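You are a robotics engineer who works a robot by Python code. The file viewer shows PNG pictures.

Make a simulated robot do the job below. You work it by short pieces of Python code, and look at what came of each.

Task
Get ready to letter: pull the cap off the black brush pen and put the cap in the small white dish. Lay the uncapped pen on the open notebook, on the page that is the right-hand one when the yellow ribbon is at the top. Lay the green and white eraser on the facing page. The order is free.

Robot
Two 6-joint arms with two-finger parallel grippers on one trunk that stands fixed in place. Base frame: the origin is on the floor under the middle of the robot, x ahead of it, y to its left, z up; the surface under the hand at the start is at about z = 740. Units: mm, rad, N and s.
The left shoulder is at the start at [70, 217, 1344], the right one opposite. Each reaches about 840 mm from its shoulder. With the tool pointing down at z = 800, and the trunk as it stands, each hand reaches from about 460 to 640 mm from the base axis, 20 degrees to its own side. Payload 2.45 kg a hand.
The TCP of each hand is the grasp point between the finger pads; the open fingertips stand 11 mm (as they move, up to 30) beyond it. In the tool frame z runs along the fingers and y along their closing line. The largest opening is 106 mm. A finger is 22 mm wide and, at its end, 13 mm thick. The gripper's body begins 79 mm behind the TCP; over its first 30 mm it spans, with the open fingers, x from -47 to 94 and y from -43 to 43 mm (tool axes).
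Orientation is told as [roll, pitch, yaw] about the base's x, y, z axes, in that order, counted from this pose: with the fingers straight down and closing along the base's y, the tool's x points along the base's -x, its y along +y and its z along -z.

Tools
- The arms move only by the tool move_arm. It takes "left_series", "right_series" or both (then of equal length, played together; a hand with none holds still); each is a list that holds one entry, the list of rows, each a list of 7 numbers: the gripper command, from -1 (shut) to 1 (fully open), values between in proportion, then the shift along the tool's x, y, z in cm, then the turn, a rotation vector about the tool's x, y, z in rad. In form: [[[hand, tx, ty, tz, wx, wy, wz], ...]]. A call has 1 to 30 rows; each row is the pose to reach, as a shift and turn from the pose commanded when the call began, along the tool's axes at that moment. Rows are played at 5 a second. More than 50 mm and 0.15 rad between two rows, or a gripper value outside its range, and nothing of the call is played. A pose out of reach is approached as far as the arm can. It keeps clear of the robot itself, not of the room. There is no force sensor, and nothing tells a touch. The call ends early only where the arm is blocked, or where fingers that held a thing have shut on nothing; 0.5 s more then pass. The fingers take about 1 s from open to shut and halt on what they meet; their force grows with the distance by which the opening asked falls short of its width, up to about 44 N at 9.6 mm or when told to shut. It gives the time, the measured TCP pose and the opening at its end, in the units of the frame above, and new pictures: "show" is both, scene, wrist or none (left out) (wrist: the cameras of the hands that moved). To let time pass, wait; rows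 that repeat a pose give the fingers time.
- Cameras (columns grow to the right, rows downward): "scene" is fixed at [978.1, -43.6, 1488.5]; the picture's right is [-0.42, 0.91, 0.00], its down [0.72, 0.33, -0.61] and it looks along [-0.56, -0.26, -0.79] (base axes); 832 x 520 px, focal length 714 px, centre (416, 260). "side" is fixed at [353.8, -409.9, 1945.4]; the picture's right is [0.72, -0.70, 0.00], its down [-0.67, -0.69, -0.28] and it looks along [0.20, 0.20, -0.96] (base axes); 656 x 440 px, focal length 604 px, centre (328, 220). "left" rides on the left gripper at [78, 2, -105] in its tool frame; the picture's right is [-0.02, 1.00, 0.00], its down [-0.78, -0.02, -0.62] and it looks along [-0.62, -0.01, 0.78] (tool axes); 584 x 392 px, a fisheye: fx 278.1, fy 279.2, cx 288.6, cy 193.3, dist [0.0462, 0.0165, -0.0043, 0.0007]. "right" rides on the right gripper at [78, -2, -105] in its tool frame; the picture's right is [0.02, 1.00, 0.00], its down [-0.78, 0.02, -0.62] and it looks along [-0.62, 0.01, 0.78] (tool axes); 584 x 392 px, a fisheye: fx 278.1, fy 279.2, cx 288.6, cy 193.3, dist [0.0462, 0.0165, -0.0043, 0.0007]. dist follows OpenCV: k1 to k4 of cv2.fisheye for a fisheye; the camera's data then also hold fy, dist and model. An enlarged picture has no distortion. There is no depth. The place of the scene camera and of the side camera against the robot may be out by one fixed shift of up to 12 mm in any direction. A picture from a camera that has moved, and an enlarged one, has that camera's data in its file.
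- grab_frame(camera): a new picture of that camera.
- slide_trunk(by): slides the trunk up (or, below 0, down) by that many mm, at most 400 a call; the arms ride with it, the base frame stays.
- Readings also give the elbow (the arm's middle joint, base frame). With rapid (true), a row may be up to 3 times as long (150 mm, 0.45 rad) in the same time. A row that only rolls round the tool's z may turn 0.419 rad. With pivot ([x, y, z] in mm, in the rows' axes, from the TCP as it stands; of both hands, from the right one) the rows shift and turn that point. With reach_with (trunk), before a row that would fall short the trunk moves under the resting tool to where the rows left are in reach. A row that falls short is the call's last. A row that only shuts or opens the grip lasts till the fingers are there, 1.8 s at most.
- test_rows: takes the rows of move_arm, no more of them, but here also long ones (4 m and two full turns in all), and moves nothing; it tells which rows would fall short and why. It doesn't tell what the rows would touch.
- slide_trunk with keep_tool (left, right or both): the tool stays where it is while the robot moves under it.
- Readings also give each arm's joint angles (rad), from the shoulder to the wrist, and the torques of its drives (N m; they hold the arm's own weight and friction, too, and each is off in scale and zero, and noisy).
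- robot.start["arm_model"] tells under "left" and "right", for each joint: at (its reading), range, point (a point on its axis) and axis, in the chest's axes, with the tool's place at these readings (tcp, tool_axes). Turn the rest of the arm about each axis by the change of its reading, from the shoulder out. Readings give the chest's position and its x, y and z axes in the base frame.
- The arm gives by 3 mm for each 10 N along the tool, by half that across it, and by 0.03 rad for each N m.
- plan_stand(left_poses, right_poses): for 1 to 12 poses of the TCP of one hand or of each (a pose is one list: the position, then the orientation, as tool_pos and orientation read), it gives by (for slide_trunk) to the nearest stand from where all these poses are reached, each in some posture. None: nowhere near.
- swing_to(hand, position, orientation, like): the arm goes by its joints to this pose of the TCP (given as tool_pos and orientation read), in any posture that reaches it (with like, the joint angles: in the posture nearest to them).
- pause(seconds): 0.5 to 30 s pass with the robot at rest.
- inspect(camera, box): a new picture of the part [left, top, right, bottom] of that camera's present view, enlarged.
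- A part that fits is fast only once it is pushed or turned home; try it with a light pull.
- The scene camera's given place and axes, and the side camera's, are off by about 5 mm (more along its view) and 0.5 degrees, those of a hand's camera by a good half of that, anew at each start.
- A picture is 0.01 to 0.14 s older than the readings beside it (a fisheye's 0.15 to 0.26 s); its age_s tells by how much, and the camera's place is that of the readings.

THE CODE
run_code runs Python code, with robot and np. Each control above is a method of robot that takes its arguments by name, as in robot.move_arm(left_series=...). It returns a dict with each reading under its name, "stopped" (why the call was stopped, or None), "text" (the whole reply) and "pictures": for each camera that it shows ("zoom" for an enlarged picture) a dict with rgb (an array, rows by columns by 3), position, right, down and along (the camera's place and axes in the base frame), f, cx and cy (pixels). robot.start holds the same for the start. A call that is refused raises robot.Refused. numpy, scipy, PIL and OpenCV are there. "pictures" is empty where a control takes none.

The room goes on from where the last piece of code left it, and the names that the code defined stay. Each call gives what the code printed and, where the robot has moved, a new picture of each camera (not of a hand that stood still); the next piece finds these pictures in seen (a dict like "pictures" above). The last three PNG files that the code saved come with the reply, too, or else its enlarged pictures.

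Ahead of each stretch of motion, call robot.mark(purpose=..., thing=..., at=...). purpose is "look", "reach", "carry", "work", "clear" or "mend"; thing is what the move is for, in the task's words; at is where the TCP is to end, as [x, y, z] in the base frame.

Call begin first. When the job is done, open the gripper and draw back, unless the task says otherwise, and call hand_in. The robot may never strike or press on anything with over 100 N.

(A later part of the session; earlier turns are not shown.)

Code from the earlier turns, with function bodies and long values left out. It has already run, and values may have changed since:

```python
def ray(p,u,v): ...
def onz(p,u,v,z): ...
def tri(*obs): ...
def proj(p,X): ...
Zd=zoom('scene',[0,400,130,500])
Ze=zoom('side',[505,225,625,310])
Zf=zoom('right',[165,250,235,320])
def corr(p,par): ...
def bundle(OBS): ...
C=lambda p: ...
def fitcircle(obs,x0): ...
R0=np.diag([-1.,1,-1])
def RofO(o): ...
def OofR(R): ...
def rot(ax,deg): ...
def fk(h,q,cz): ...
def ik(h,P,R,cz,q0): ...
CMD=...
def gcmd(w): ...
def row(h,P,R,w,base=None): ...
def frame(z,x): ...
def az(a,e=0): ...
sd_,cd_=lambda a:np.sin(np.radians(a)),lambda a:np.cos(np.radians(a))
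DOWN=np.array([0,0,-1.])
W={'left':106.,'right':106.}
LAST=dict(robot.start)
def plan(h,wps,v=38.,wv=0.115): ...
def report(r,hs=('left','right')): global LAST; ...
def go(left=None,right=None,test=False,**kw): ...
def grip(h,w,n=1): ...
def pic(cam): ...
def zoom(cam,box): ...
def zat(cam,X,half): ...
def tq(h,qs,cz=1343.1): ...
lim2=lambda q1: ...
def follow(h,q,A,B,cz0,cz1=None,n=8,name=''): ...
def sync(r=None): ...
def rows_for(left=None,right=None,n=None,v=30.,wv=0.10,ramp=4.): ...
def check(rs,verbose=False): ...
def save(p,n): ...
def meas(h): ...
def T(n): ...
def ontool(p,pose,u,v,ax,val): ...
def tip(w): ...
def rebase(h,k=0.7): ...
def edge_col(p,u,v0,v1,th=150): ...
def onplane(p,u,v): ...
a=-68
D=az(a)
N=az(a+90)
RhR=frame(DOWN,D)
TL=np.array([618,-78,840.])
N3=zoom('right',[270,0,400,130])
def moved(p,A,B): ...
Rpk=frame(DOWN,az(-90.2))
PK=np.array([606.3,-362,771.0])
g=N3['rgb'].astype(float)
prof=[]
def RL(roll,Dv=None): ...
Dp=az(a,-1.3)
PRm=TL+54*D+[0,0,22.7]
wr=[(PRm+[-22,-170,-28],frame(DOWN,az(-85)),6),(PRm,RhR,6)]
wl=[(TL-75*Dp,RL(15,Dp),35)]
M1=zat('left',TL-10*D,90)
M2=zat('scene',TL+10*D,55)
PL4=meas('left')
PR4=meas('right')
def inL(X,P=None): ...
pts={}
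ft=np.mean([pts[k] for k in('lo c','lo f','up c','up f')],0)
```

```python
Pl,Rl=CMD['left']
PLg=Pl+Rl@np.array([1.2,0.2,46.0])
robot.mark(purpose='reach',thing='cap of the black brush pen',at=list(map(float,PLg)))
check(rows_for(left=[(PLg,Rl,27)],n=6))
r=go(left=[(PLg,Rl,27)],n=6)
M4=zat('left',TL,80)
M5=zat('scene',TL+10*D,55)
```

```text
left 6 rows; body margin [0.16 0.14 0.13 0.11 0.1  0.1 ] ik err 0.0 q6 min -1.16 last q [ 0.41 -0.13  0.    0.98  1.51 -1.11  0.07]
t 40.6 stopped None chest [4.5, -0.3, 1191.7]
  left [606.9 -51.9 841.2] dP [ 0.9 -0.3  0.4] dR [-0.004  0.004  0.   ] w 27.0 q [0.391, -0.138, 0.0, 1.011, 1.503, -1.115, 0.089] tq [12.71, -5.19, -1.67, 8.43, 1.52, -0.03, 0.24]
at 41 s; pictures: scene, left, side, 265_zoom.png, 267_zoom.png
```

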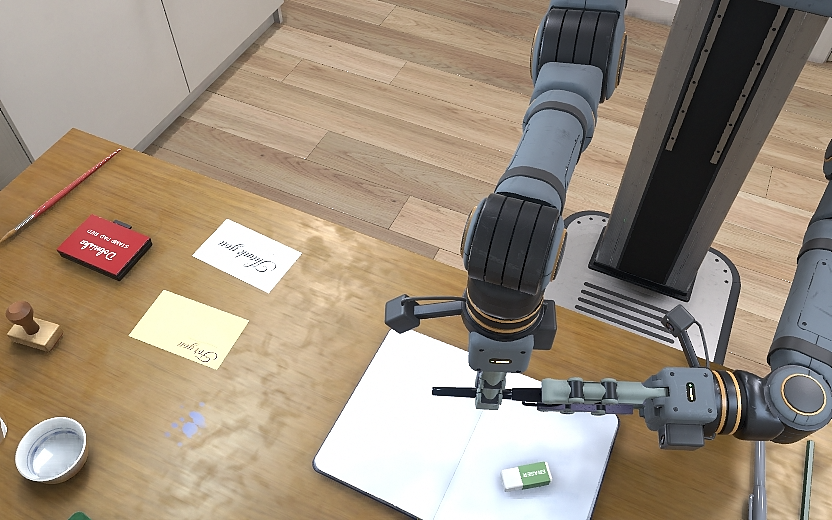

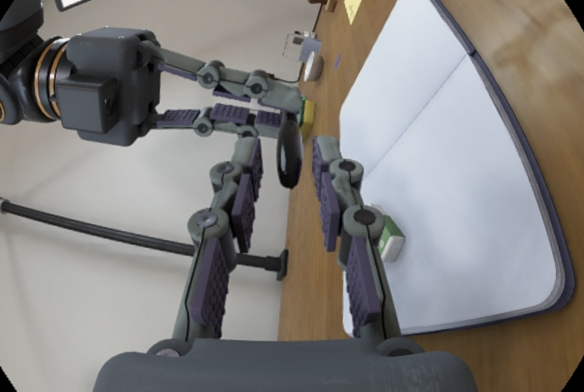

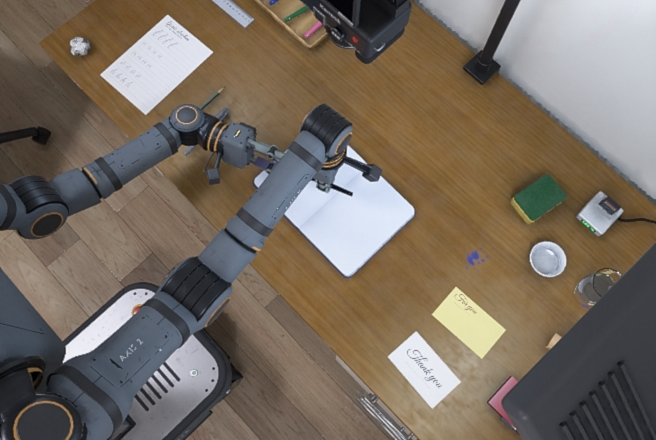

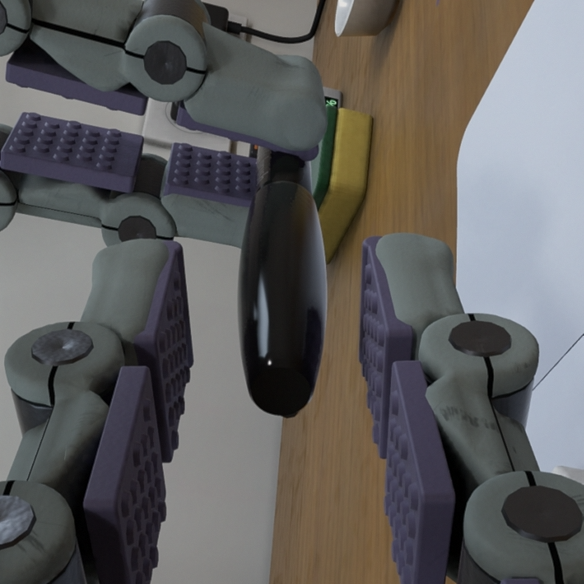

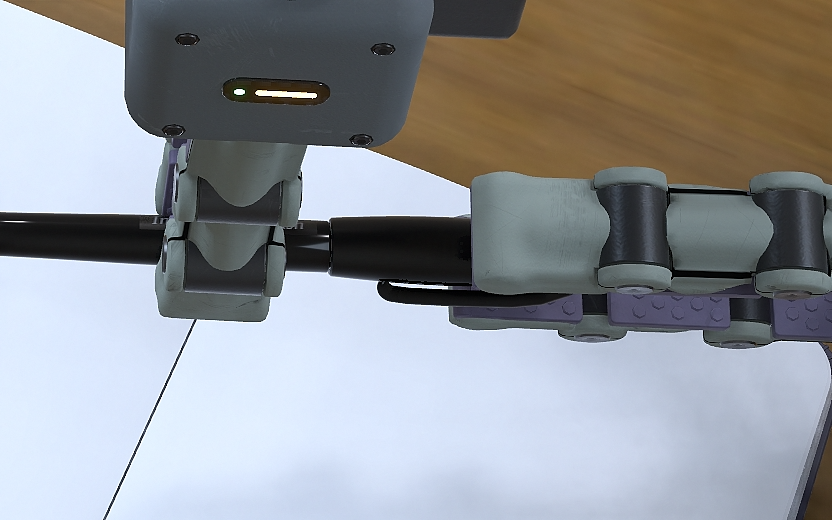

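```python
PLg=PLg+Rl@np.array([0,1.5,0.5])
robot.mark(purpose='reach',thing='cap of the black brush pen',at=list(map(float,PLg)))
r=robot.move_arm(left_series=[[row('left',PLg,Rl,w) for w in (22,17,8.5,8.5)]]);CMD['left']=(PLg,Rl);W['left']=8.5;report(r)
M6=zat('scene',TL+10*D,55)
assert not r['stopped'] and r['left_gripper_width']>12 and r['right_gripper_width']>9
robot.mark(purpose='work',thing='cap of the black brush pen',at=list(map(float,PRm+65*Dp)))
r=go(right=[(PRm+16*Dp,RhR,6)],n=6)
M7=zat('scene',TL+10*D,55)
M8=zat('left',TL,80)
```

```text
t 41.8 stopped None chest [4.4, -0.2, 1191.7]
  left [606.3 -53.  841.2] dP [ 0.5 -0.8  1.9] dR [-0.001 -0.003  0.003] w 14.4 q [0.393, -0.138, 0.0, 1.004, 1.504, -1.114, 0.079] tq [12.75, -3.65, -1.72, 7.8, 1.38, -0.16, 0.13]
  right [ 636.6 -128.   861.8] dP [-1.6  0.1 -0.9] dR [-0.003 -0.001  0.   ] w 10.8 q [0.887, -0.173, 0.0, 0.935, -0.117, -1.824, -1.847] tq [26.24, -2.3, -0.05, 6.94, -0.27, 0.04, 0.03]
t 43.6 stopped None chest [4.4, -0.3, 1191.7]
  right [ 643.  -143.9  861.3] dP [-1.2 -1.  -1. ] dR [-0.001  0.001  0.   ] w 10.8 q [0.908, -0.141, 0.0, 0.901, -0.093, -1.81, -1.862] tq [26.65, -2.34, -0.07, 6.27, -0.18, 0.04, 0.07]
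at 44 s; pictures: scene, right, left, side, 271_zoom.png, 275_zoom.png, 277_zoom.png
```

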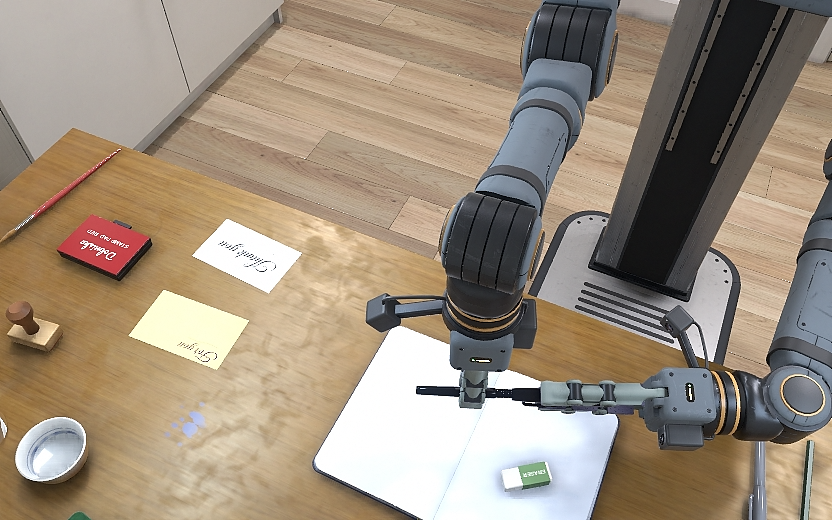

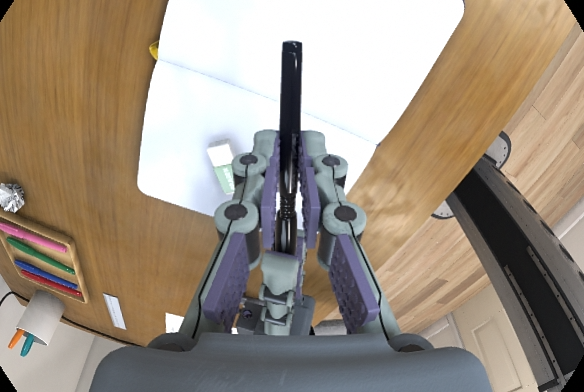

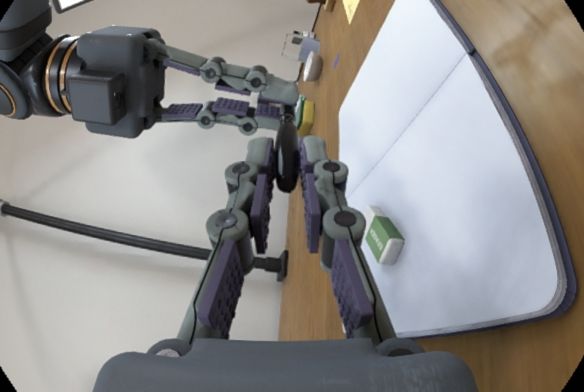

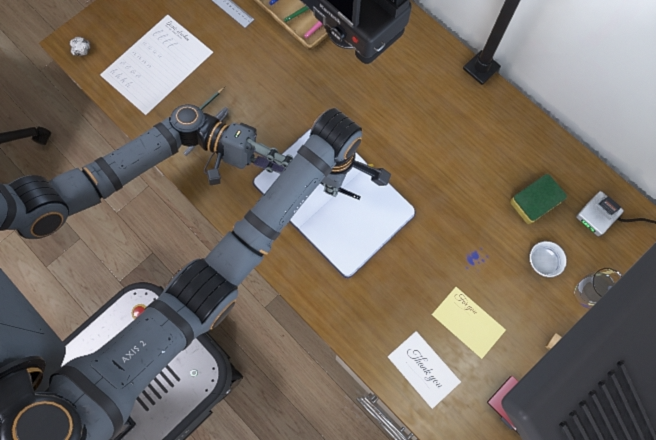

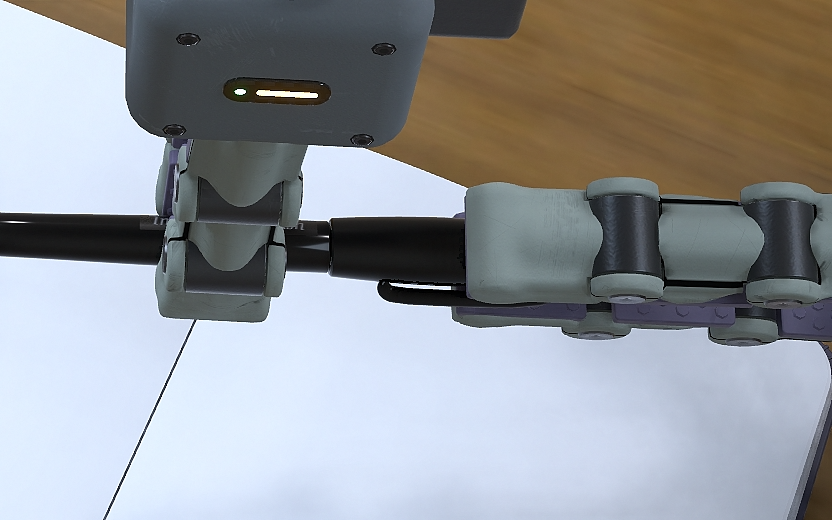

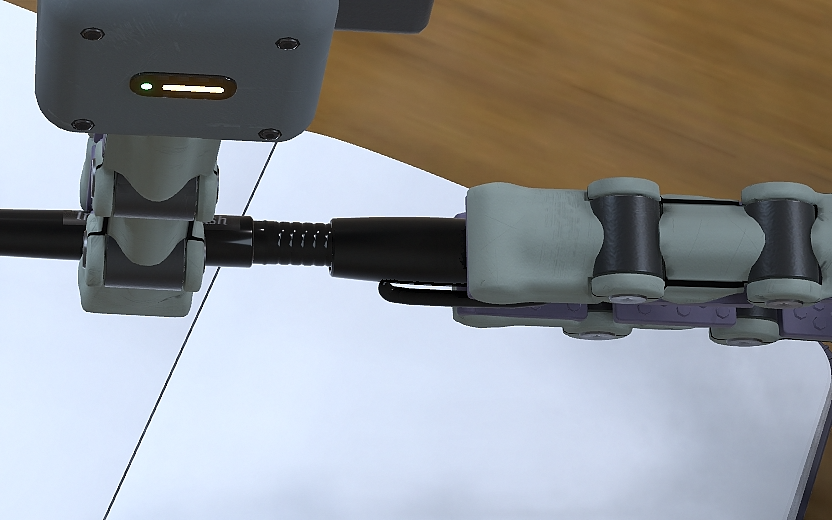

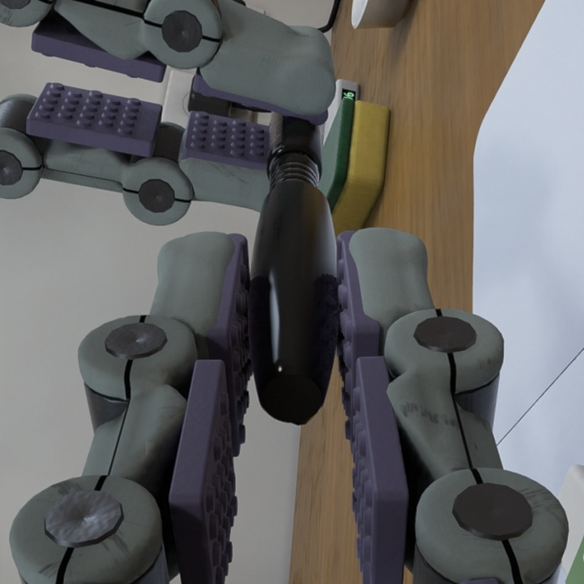

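```python
robot.mark(purpose='work',thing='cap of the black brush pen',at=list(map(float,PRm+68*Dp)))
r=go(right=[(PRm+68*Dp,RhR,6)],n=6)
PR6=meas('right');PL6=meas('left')
M9=zat('scene',TL+85*D,72)
Ma=zat('left',TL+60*D,60)
Mb=zat('side',TL+85*D,45)
```

```text
t 45.8 stopped None chest [4.5, -0.5, 1191.7]
  right [ 663.8 -192.2  859.1] dP [ 0.1 -1.1 -2.1] dR [-0.001  0.001  0.   ] w 10.8 q [1.004, -0.045, 0.0, 0.728, -0.028, -1.73, -1.918] tq [27.66, -1.25, -0.07, 6.7, -0.19, -0.04, 0.06]
at 46 s; pictures: scene, right, side, 282_zoom.png, 284_zoom.png, 286_zoom.png
```

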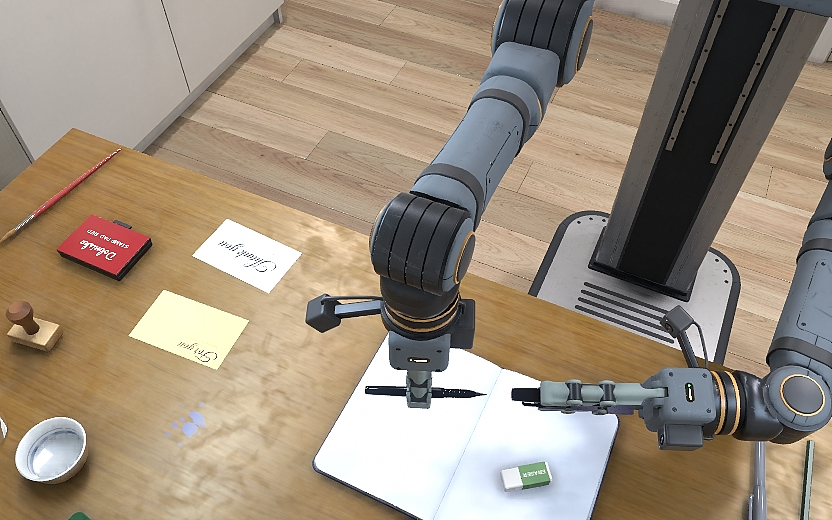

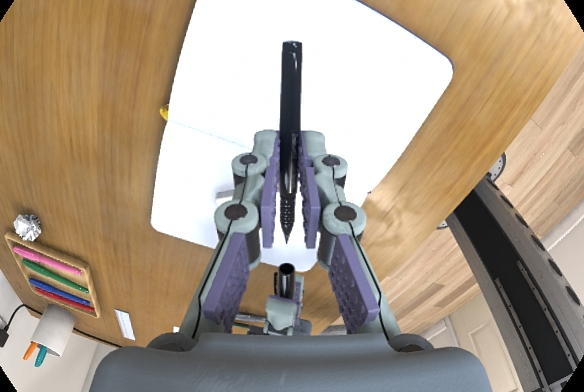

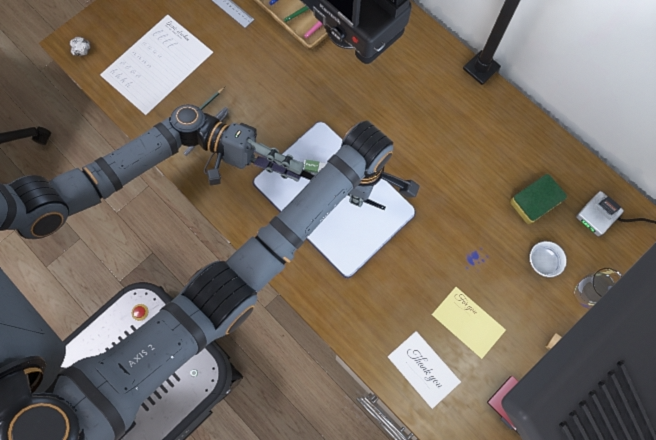

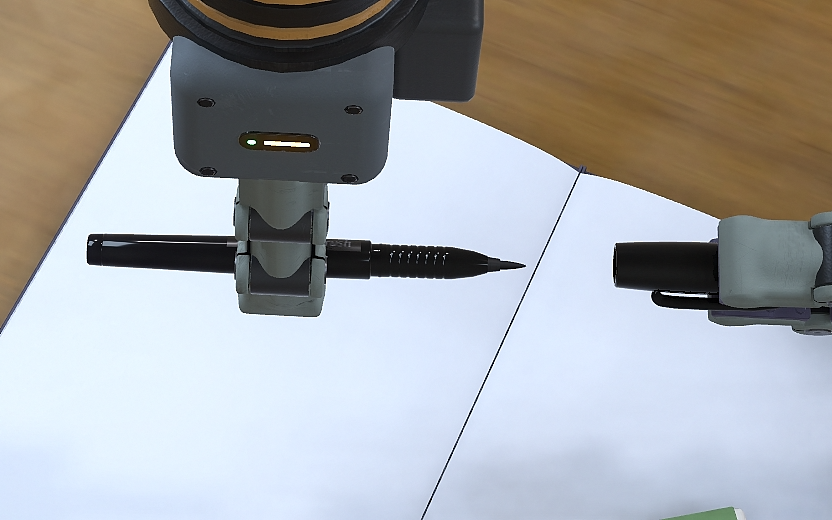

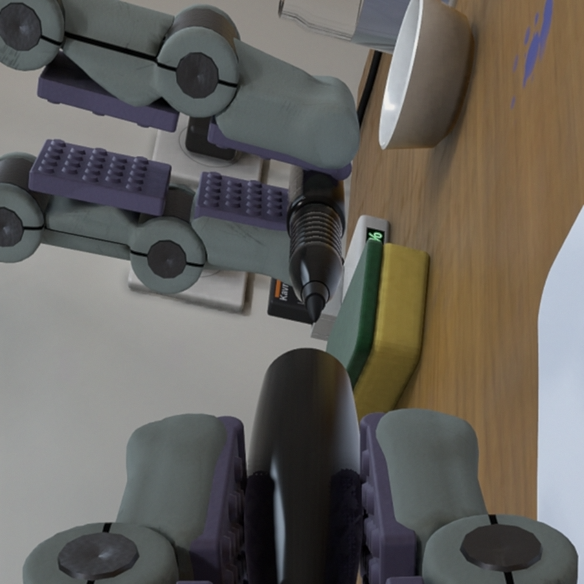

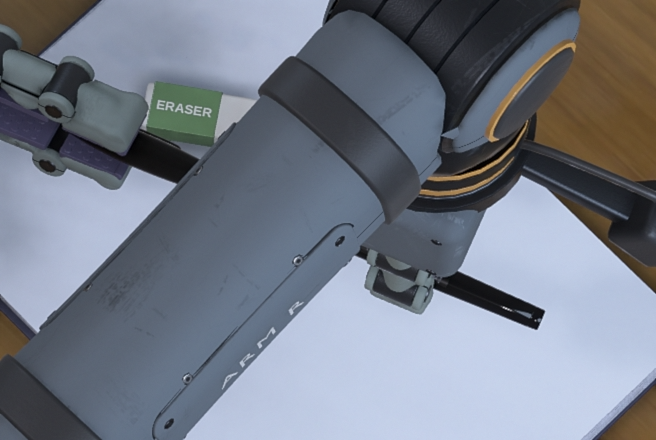

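```python
print('tip',ontool(M9,PR6,526,266,1,0.5),'tail',ontool(M9,PR6,88,250,1,0.5))
print('page edge',[onz(C(M9),*uv,749).round(1) for uv in [(168,45),(3,333)]],'spine',[onz(C(M9),*uv,746).round(1) for uv in [(580,173),(421,519)]])
PLAY=np.array([652,-212,782.])
Rl2=RL(68,D)
robot.mark(purpose='carry',thing='uncapped pen',at=list(map(float,PLAY)))
wr=[(PLAY+[1,0.5,18],RhR,6),(PLAY,RhR,6)];wl=[(PLg,Rl2,8.5)]
check(rows_for(right=wr,left=wl,n=9))
r=go(right=wr,left=wl,n=9)
K1=zat('scene',PLAY-[0,0,26],72)
K2=zat('left',PLAY-[0,0,26],40)
K3=zat('right',PLAY-[0,0,26],110)
```

```text
tip [-69.4   0.5  20.1] tail [55.2  0.5 22.7]
page edge [array([ 564.9, -280.2,  749. ]), array([ 682.7, -280.1,  749. ])] spine [array([ 550.4, -135.3,  746. ]), array([ 682. , -136.9,  746. ])]
left 9 rows; body margin [0.1 0.1 0.1 0.1 0.1 0.1 0.1 0.1 0.1] ik err 0.0 q6 min -1.12 last q [ 0.42 -0.13  0.    0.94  1.55 -1.12  0.96]
right 9 rows; body margin [0.35 0.36 0.37 0.37 0.38 0.38 0.38 0.38 0.38] ik err 0.0 q6 min -1.7 last q [ 0.97 -0.01  0.    0.54 -0.   -1.51 -1.95]
t 48.0 stopped None chest [4.5, -0.6, 1191.7]
  left [606.3 -55.2 840.7] dP [ 0.5 -3.   1.4] dR [-0.004  0.004 -0.   ] w 14.4 q [0.396, -0.14, 0.0, 0.984, 1.536, -1.117, 0.981] tq [12.6, -5.11, -2.04, 8.48, 1.62, -0.12, 0.2]
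  right [ 651.  -213.4  780.1] dP [-1.  -1.4 -1.9] dR [-0.001  0.001  0.   ] w 10.8 q [0.93, -0.007, 0.0, 0.621, -0.007, -1.548, -1.946] tq [26.73, -0.26, -0.09, 6.35, -0.01, 0.07, -0.05]
at 48 s; pictures: scene, right, left, side, 291_zoom.png, 293_zoom.png, 295_zoom.png
```

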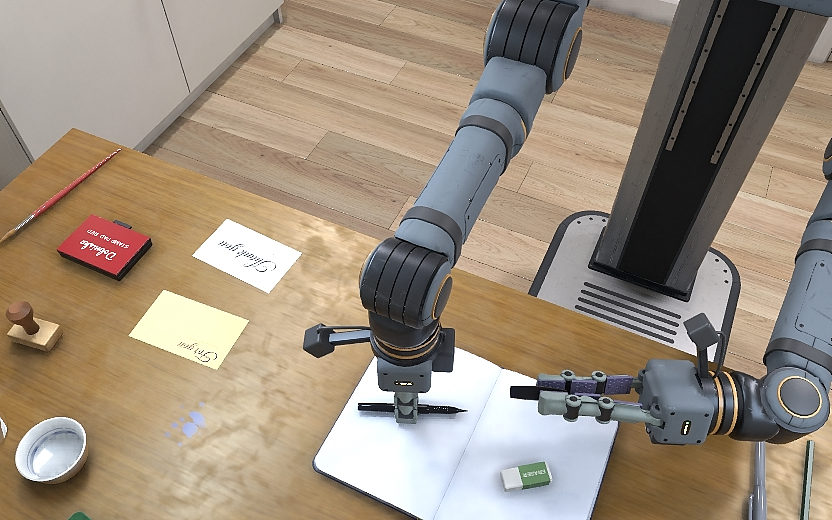

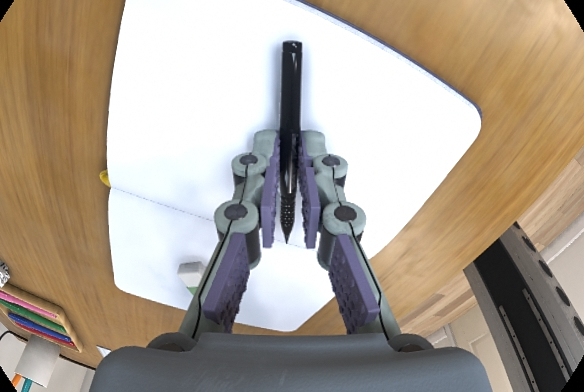

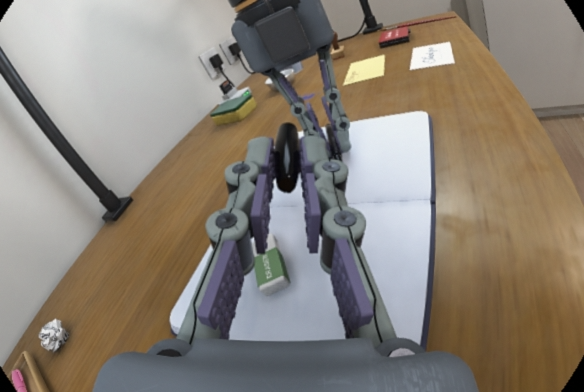

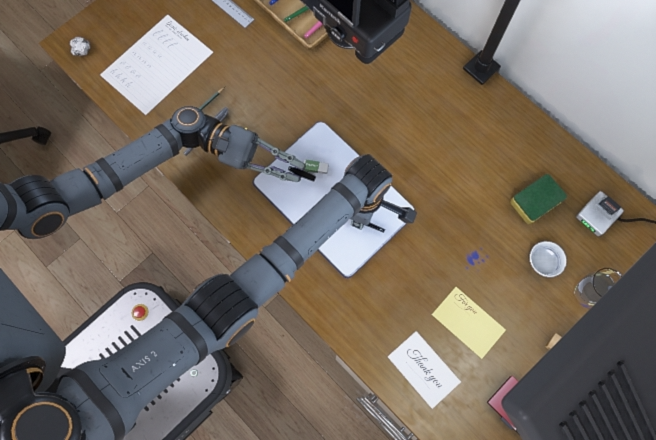

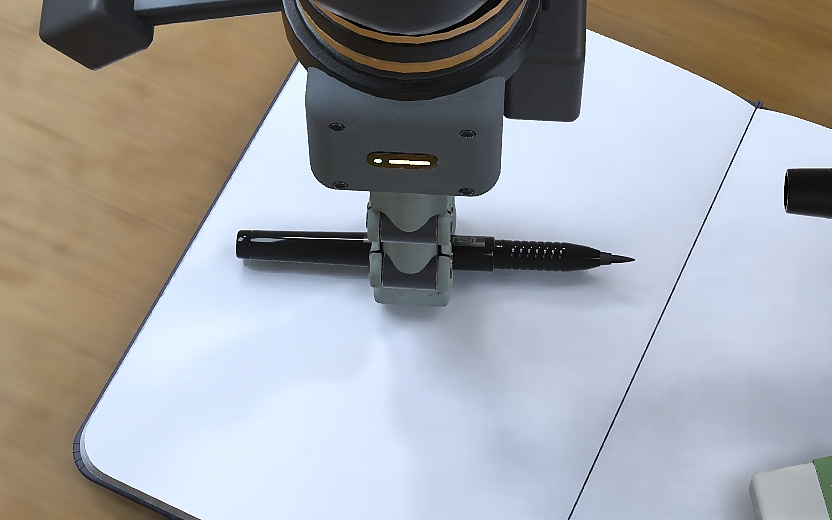

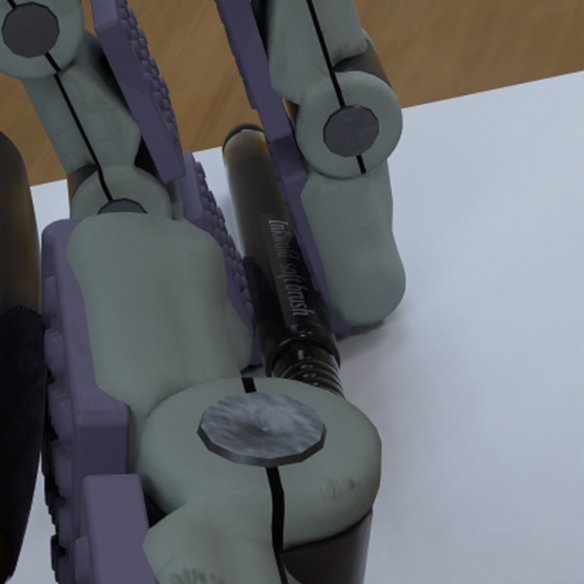

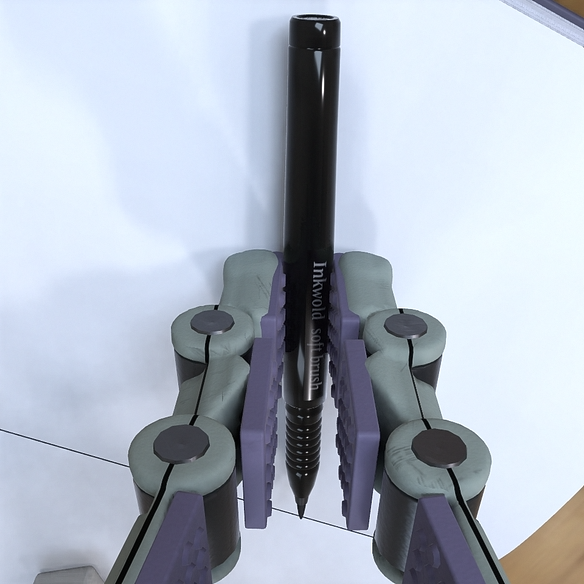

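```python
robot.mark(purpose='clear',thing='uncapped pen',at=list(map(float,PLAY+[0,0,40])))
r=grip('right',26)
K4=zat('scene',PLAY-[0,0,26],72)
K5=zat('right',PLAY-[0,0,26],110)
K6=zat('scene',TL+10*D,45)
```

```text
t 48.7 stopped None chest [4.5, -0.5, 1191.7]
  left [606.2 -55.2 840.7] dP [ 0.4 -3.   1.4] dR [-0.003  0.002 -0.001] w 14.4 q [0.396, -0.14, 0.0, 0.984, 1.536, -1.117, 0.979] tq [13.27, -4.76, -1.68, 8.19, 1.56, -0.2, 0.15]
  right [ 650.2 -211.9  782.1] dP [-1.8  0.1  0.1] dR [-0.001  0.003  0.   ] w 26.3 q [0.927, -0.009, 0.0, 0.627, -0.007, -1.553, -1.946] tq [26.71, -0.92, -0.06, 6.65, -0.06, 0.0, 0.01]
at 49 s; pictures: scene, right, side, 299_zoom.png, 301_zoom.png, 303_zoom.png
```

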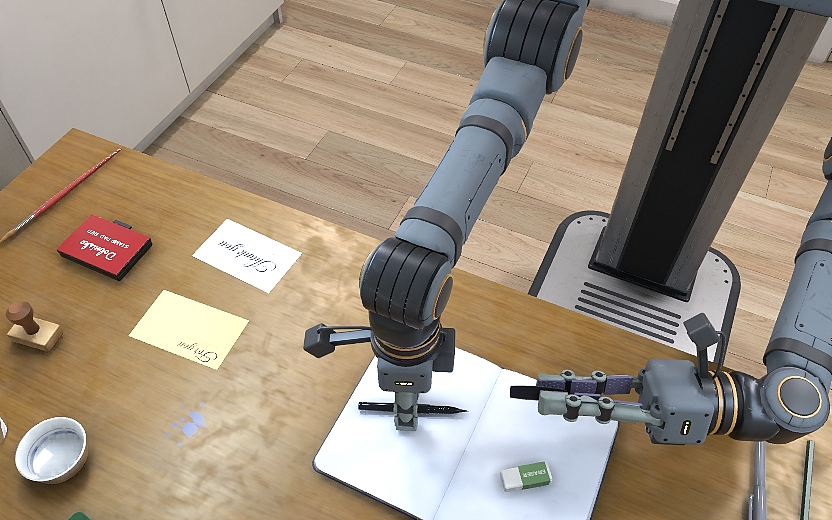

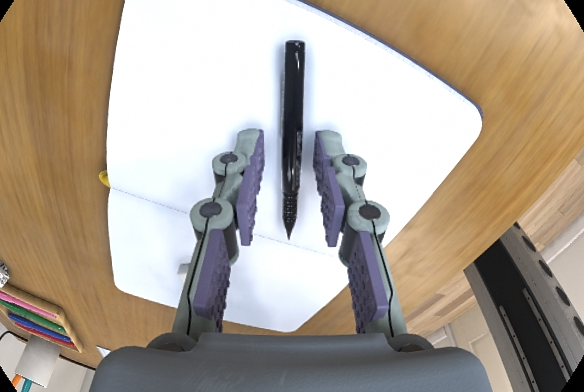

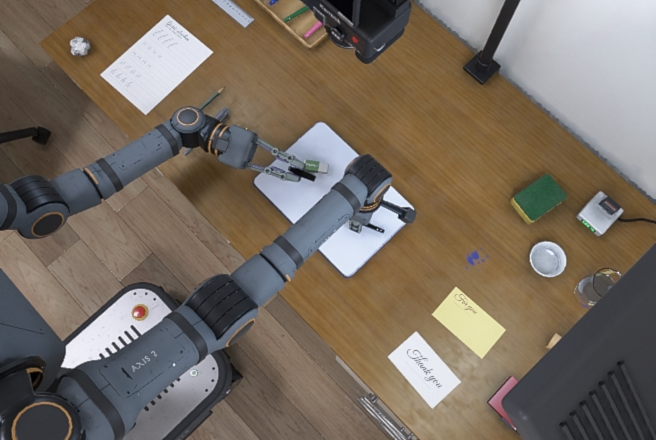

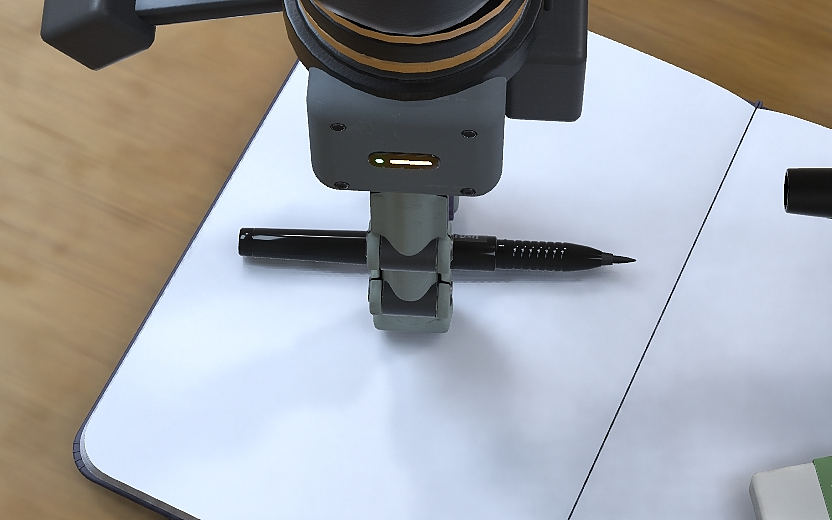

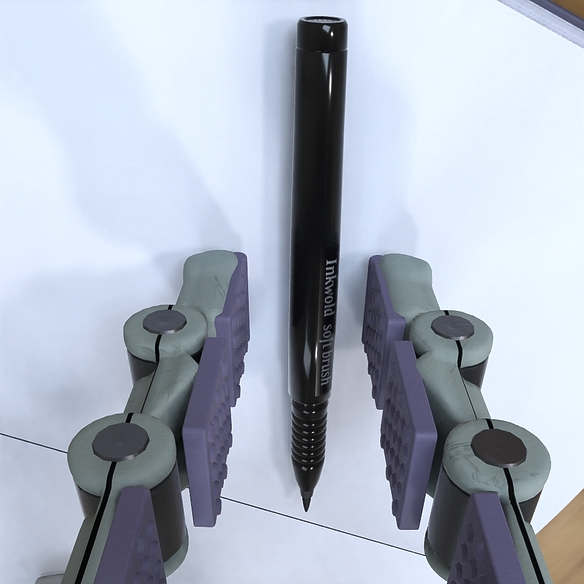

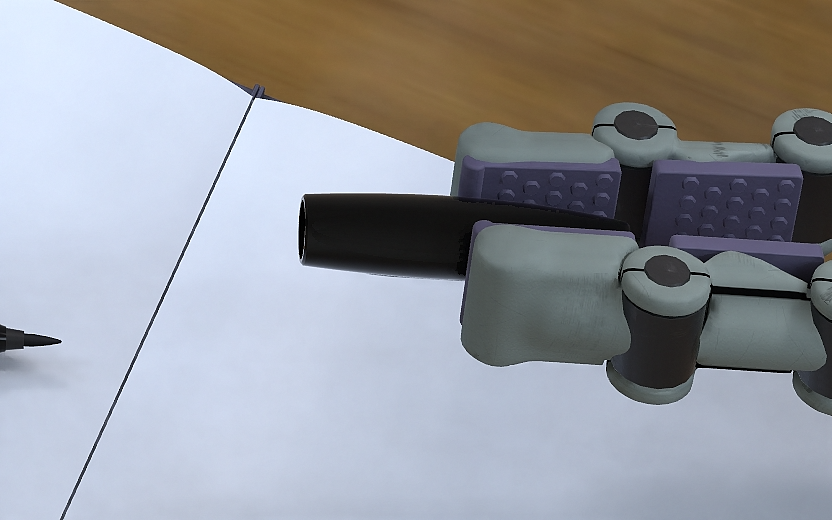

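```python
PL7=meas('left')
K7=zat('left',TL+10*D,60)
mo=ontool(K6,PL7,303,229,0,0.);print('mouth in left frame',mo, ontool(K6,PL7,303,229,1,0.))
MO=PL7[0]+PL7[1]@np.array([0,0,mo[2]]);print(MO)
PC=MO-14.5*D+[0,0,22.]+np.array([1.2,0.3,0.6])
print(PC,PRm-38*D)
wr=[(PLAY+[0,1,22],RhR,28),(PC+45*D+[0,0,-4],RhR,30),(PC+4*D,RhR,30)]
check(rows_for(right=wr,n=11))
robot.mark(purpose='reach',thing='cap of the black brush pen',at=list(map(float,PC)))
r=go(right=wr,n=11)
K8=zat('scene',TL+10*D,45)
K9=zat('right',TL+15*D,60)
Ka=zat('left',TL+15*D,60)
```

```text
mouth in left frame [ 0.   2.7 55.4] [ 2.3  0.  55.8]
[ 626.895 -106.59   840.807]
[622.663 -92.845 863.407] [623.994 -92.835 862.7  ]
right 11 rows; body margin [0.38 0.38 0.37 0.35 0.32 0.28 0.25 0.22 0.18 0.15 0.14] ik err 0.0 q6 min -1.83 last q [ 0.86 -0.24  0.    0.96 -0.16 -1.83 -1.81]
t 51.5 stopped None chest [4.3, -0.1, 1191.7]
  right [621.6 -95.7 861.7] dP [-2.6  0.9 -1.7] dR [-0.001  0.004 -0.004] w 29.0 q [0.838, -0.246, 0.0, 1.004, -0.173, -1.854, -1.815] tq [24.34, -3.25, -0.07, 6.59, -0.05, -0.07, -0.02]
at 51 s; pictures: scene, right, side, 310_zoom.png, 312_zoom.png, 314_zoom.png
```

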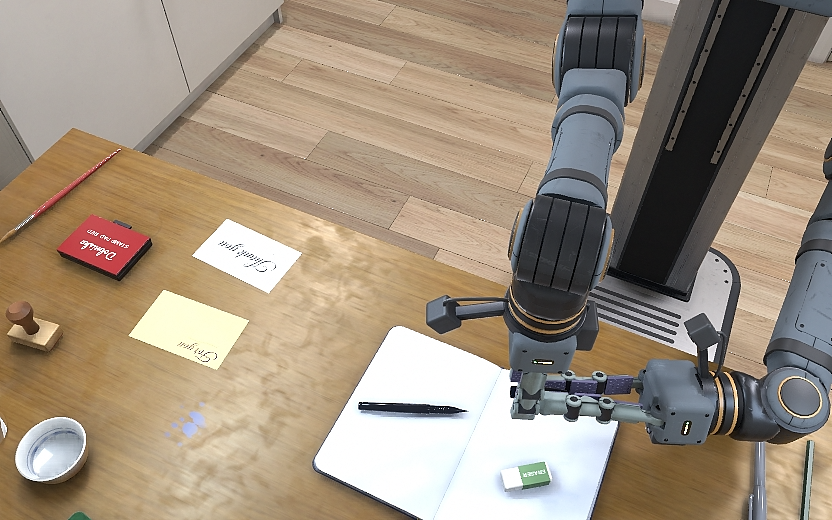

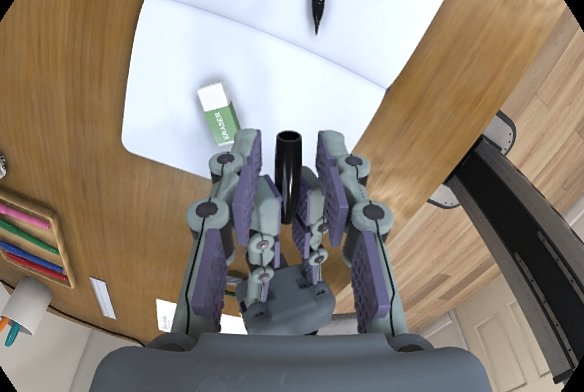

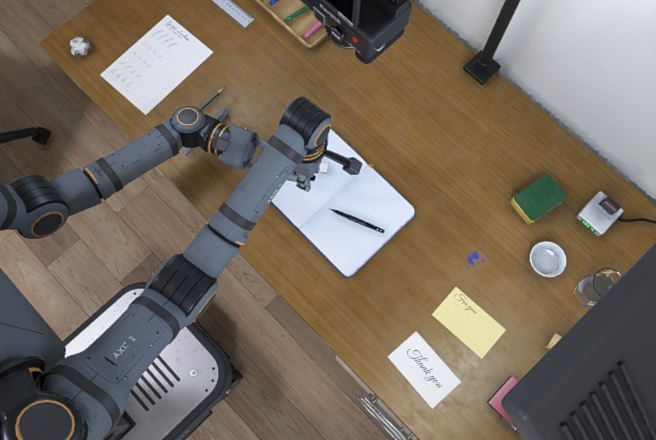

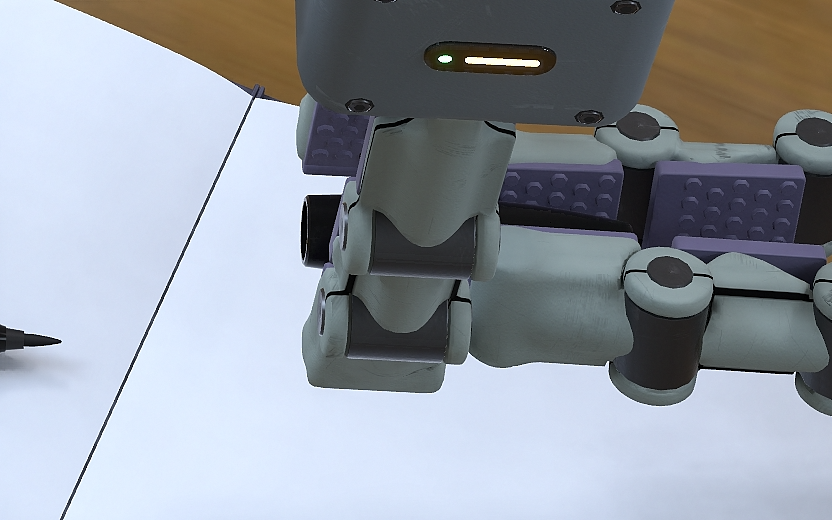

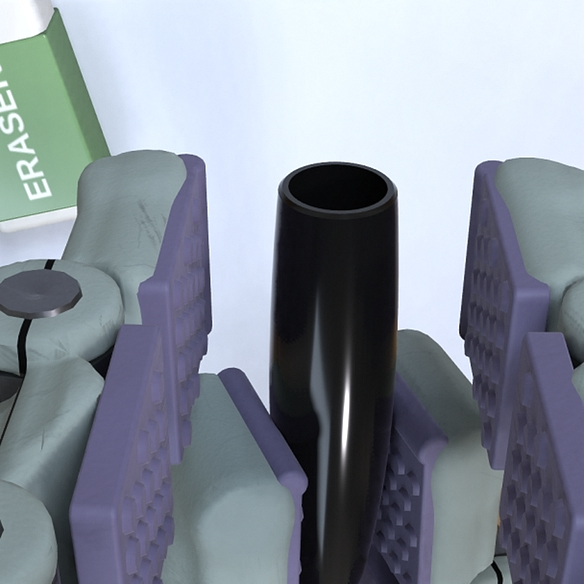

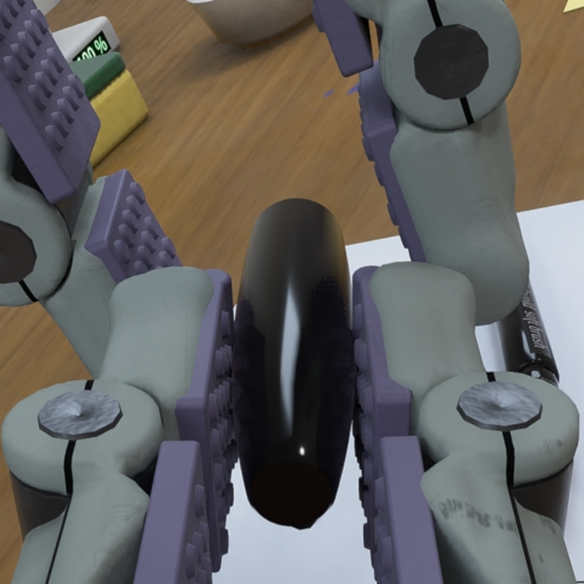

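```python
PR8=meas('right')
X={}
for n,obs in dict(mouth=[(K8,306,230),(K9,338,190)],rpad_c=[(K8,303,168),(K9,474,163),(Ka,420,268)][:2],ltip_far_top=[(K8,480,226),(K9,306,480),(Ka,230,272)]).items():
    X[n],e=tri(*[(C(p),u,v) for p,u,v in obs]);print(n,e,inL(X[n],PR8))
print([ontool(K9,PR8,*uv,0,x) for uv,x in [((204,157),11),((474,163),11),((212,332),-11),((460,335),-11)]])
fit=fitcircle([(C(Zd),[(80,305),(320,89),(447,200),(200,422),(130,185),(390,340)]),(C(Ze),[(147,170),(232,85),(335,185),(250,268)]),(C(Zf),[(174,280),(280,226),(437,312),(330,368)])],[850,-520,770,38]);print(fit)
print(fitcircle([(C(Zd),[(172,330),(345,173),(230,220),(420,200)]),(C(Ze),[(220,122),(291,195),(270,142)]),(C(Zf),[(320,282),(250,255),(400,272)])],[850,-520,745,30]))
```

```text
mouth [0.0, 0.0] [11.6  1.  21.1]
rpad_c [0.5, 0.5] [11.5 16.4 27.7]
ltip_far_top [0.5, 1.5, 1.4] [-17.3  -3.4   7.7]
[array([ 11. , -13.9,  29.7]), array([11. , 16.3, 29.6]), array([-11. , -13.7,  27.8]), array([-11. ,  16.4,  28.2])]
(array([ 858.241, -536.661,  769.641,   36.118]), np.float64(0.6016645561759546))
(array([ 858.445, -536.84 ,  747.106,   27.72 ]), np.float64(0.9313361906673805))
at 51 s; pictures: none, as the robot has not moved
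```

```python
PCg=CMD['right'][0]-3*D
robot.mark(purpose='reach',thing='cap of the black brush pen',at=list(map(float,PCg)))
r=robot.move_arm(right_series=[[row('right',PCg,RhR,w) for w in (24,18,9,9)]]);CMD['right']=(PCg,RhR);W['right']=9.;report(r)
Kb=zat('right',TL+15*D,60)
Kc=zat('scene',TL+10*D,45)
```

```text
t 52.7 stopped None chest [4.3, -0.0, 1191.7]
  left [606.  -53.4 840.3] dP [ 0.2 -1.2  1. ] dR [-0.003  0.002 -0.   ] w 14.4 q [0.396, -0.14, 0.0, 0.984, 1.536, -1.119, 0.979] tq [14.58, -4.6, -1.87, 9.0, 1.81, 0.19, 0.15]
  right [619.8 -92.8 862.8] dP [-3.2  1.  -0.6] dR [ 0.001 -0.004 -0.003] w 13.9 q [0.829, -0.253, 0.0, 1.018, -0.175, -1.852, -1.813] tq [22.66, -2.99, -0.12, 5.82, 0.02, -0.37, 0.01]
at 53 s; pictures: scene, right, side, 318_zoom.png, 320_zoom.png
```

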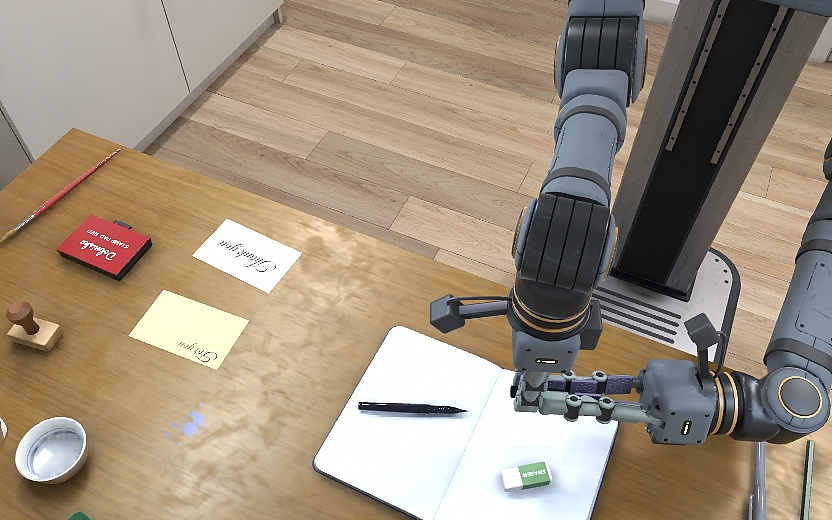

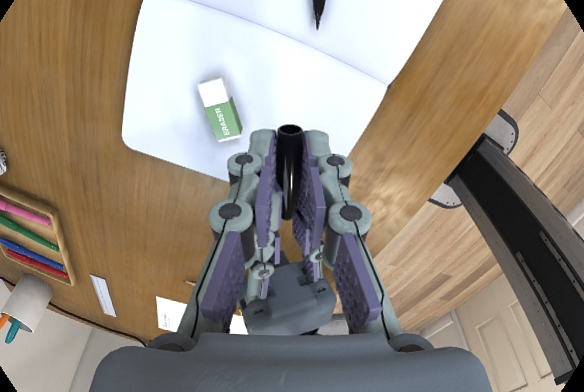

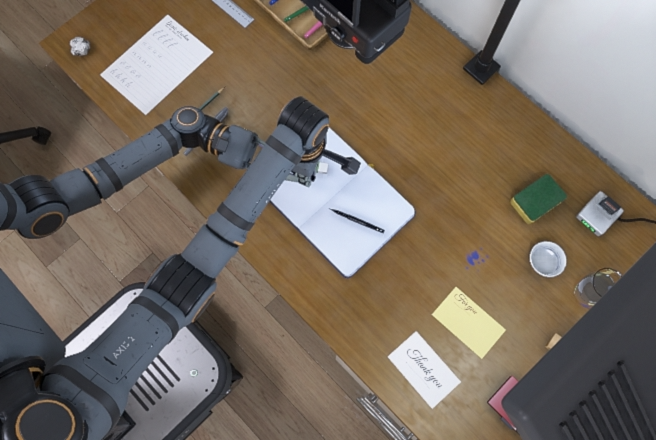

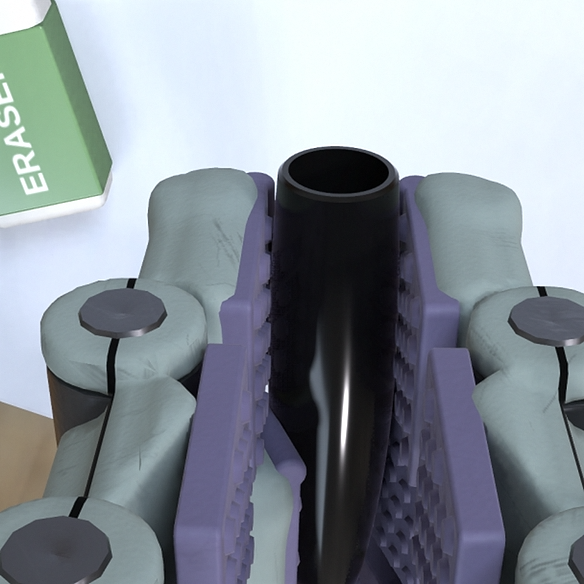

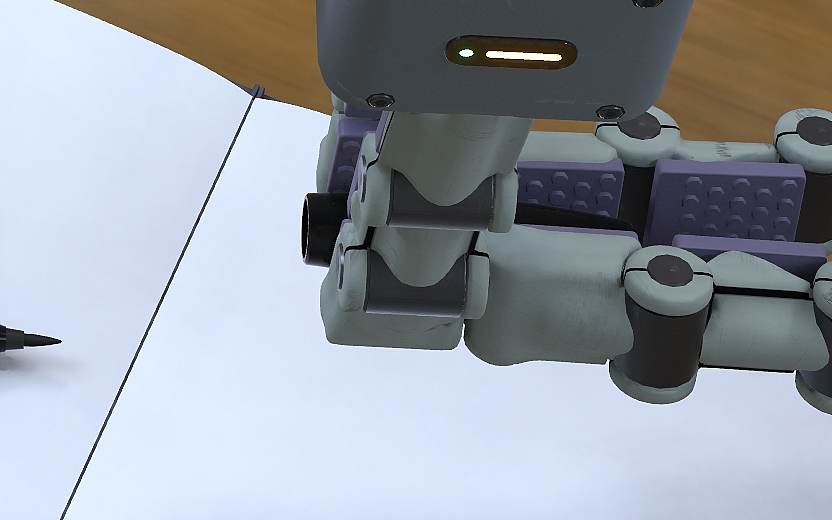

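```python
PARK=np.array([525,110,868.])
robot.mark(purpose='clear',thing='cap of the black brush pen',at=list(map(float,PARK)))
r=grip('left',32)
assert r['right_gripper_width']>12
Kd=zat('scene',TL+10*D,45)
DISH=np.array([858.3,-536.7]);U3=az(-22.2)
Rd=rot('z',-22.2)@rot('y',-(90-18))@rot('z',170)@R0
lean=Rd[:,0]*[1,1,0];print('lean',np.degrees(np.arcsin(np.linalg.norm(lean))),np.degrees(np.arctan2(lean[1],lean[0])));lean/=np.linalg.norm(lean)
FOOT_T=np.array([-43,0,21.5])
PD=np.r_[DISH,750.]-20*lean-Rd@FOOT_T;print(PD)
Rmid=rot('z',-25)@rot('y',-48)@rot('z',165)@R0
PM=np.array([735,-400,858.])
seq=[('now',*CMD['right'],1191.7),('off',PCg+45*D,RhR,1191.7),('mid',PM,Rmid,1191.7),('slide',PM,Rmid,905),('predish',PD+[0,0,40]-8*U3,Rd,905),('dish',PD,Rd,905)]
q=np.array(LAST['right_joint angles'])
for A,B in zip(seq,seq[1:]): q=follow('right',q,A[1:3],B[1:3],A[3],B[3],name=B[0])
seq=[('now',*CMD['left'],1191.7),('park',PARK,Rl2,1191.7),('slide',PARK,Rl2,905)]
q=np.array(LAST['left_joint angles'])
for A,B in zip(seq,seq[1:]): q=follow('left',q,A[1:3],B[1:3],A[3],B[3],name=B[0])
```

```text
t 53.6 stopped None chest [4.3, -0.0, 1191.7]
  left [606.3 -53.1 840.1] dP [ 0.5 -0.9  0.8] dR [-0.004  0.003  0.001] w 32.3 q [0.396, -0.138, 0.0, 0.988, 1.534, -1.119, 0.984] tq [12.84, -5.21, -1.95, 8.41, 1.56, -0.16, 0.18]
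  right [620.2 -93.6 861.1] dP [-2.8  0.2 -2.3] dR [-0.    -0.002 -0.003] w 13.9 q [0.827, -0.253, 0.0, 1.018, -0.176, -1.852, -1.815] tq [25.19, -3.36, -0.04, 6.36, -0.05, 0.04, 0.03]
lean 20.510526796073382 -51.9093441781933
[ 836.324 -525.091  796.918]
right off [ 640. -135.  863.] [ 0.91 -0.15  0.    0.88 -0.1  -1.8  -1.85] err 0.0 body 0.144 elb [ 321. -171. 1036.] wr [ 640. -136. 1080.]
right mid [ 735. -400.  858.] [ 0.65  0.24  0.    1.07 -0.1  -0.94 -2.49] err 0.0 body 0.258 elb [ 269. -288.  981.] wr [ 589. -332. 1003.]
right slide [ 735. -400.  858.] [ 1.1   0.27  0.    1.23 -0.06 -1.52 -2.66] err 0.0 body 0.565 elb [ 339. -296.  801.] wr [ 589. -332. 1003.]
right predish [ 829. -522.  837.] [ 1.25  0.4   0.    0.57  0.06 -0.58 -2.9 ] err 0.0 body 0.683 elb [ 340. -332.  847.] wr [ 638. -444.  904.]
right dish [ 836. -525.  797.] [ 1.31  0.39  0.    0.34  0.05 -0.41 -2.91] err 0.0 body 0.777 elb [ 344. -329.  862.] wr [ 645. -447.  864.]
left park [525. 110. 868.] [ 0.08  0.26  0.    1.45  1.84 -1.22  1.15] err 0.0 body 0.126 elb [123. 294. 908.] wr [444. 311. 868.]
left slide [525. 110. 868.] [ 0.36  0.51  0.    1.99  1.76 -1.09  2.02] err 0.0 body 0.487 elb [190. 363. 674.] wr [444. 311. 868.]
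at 54 s; pictures: scene, left, side, 324_zoom.png
```

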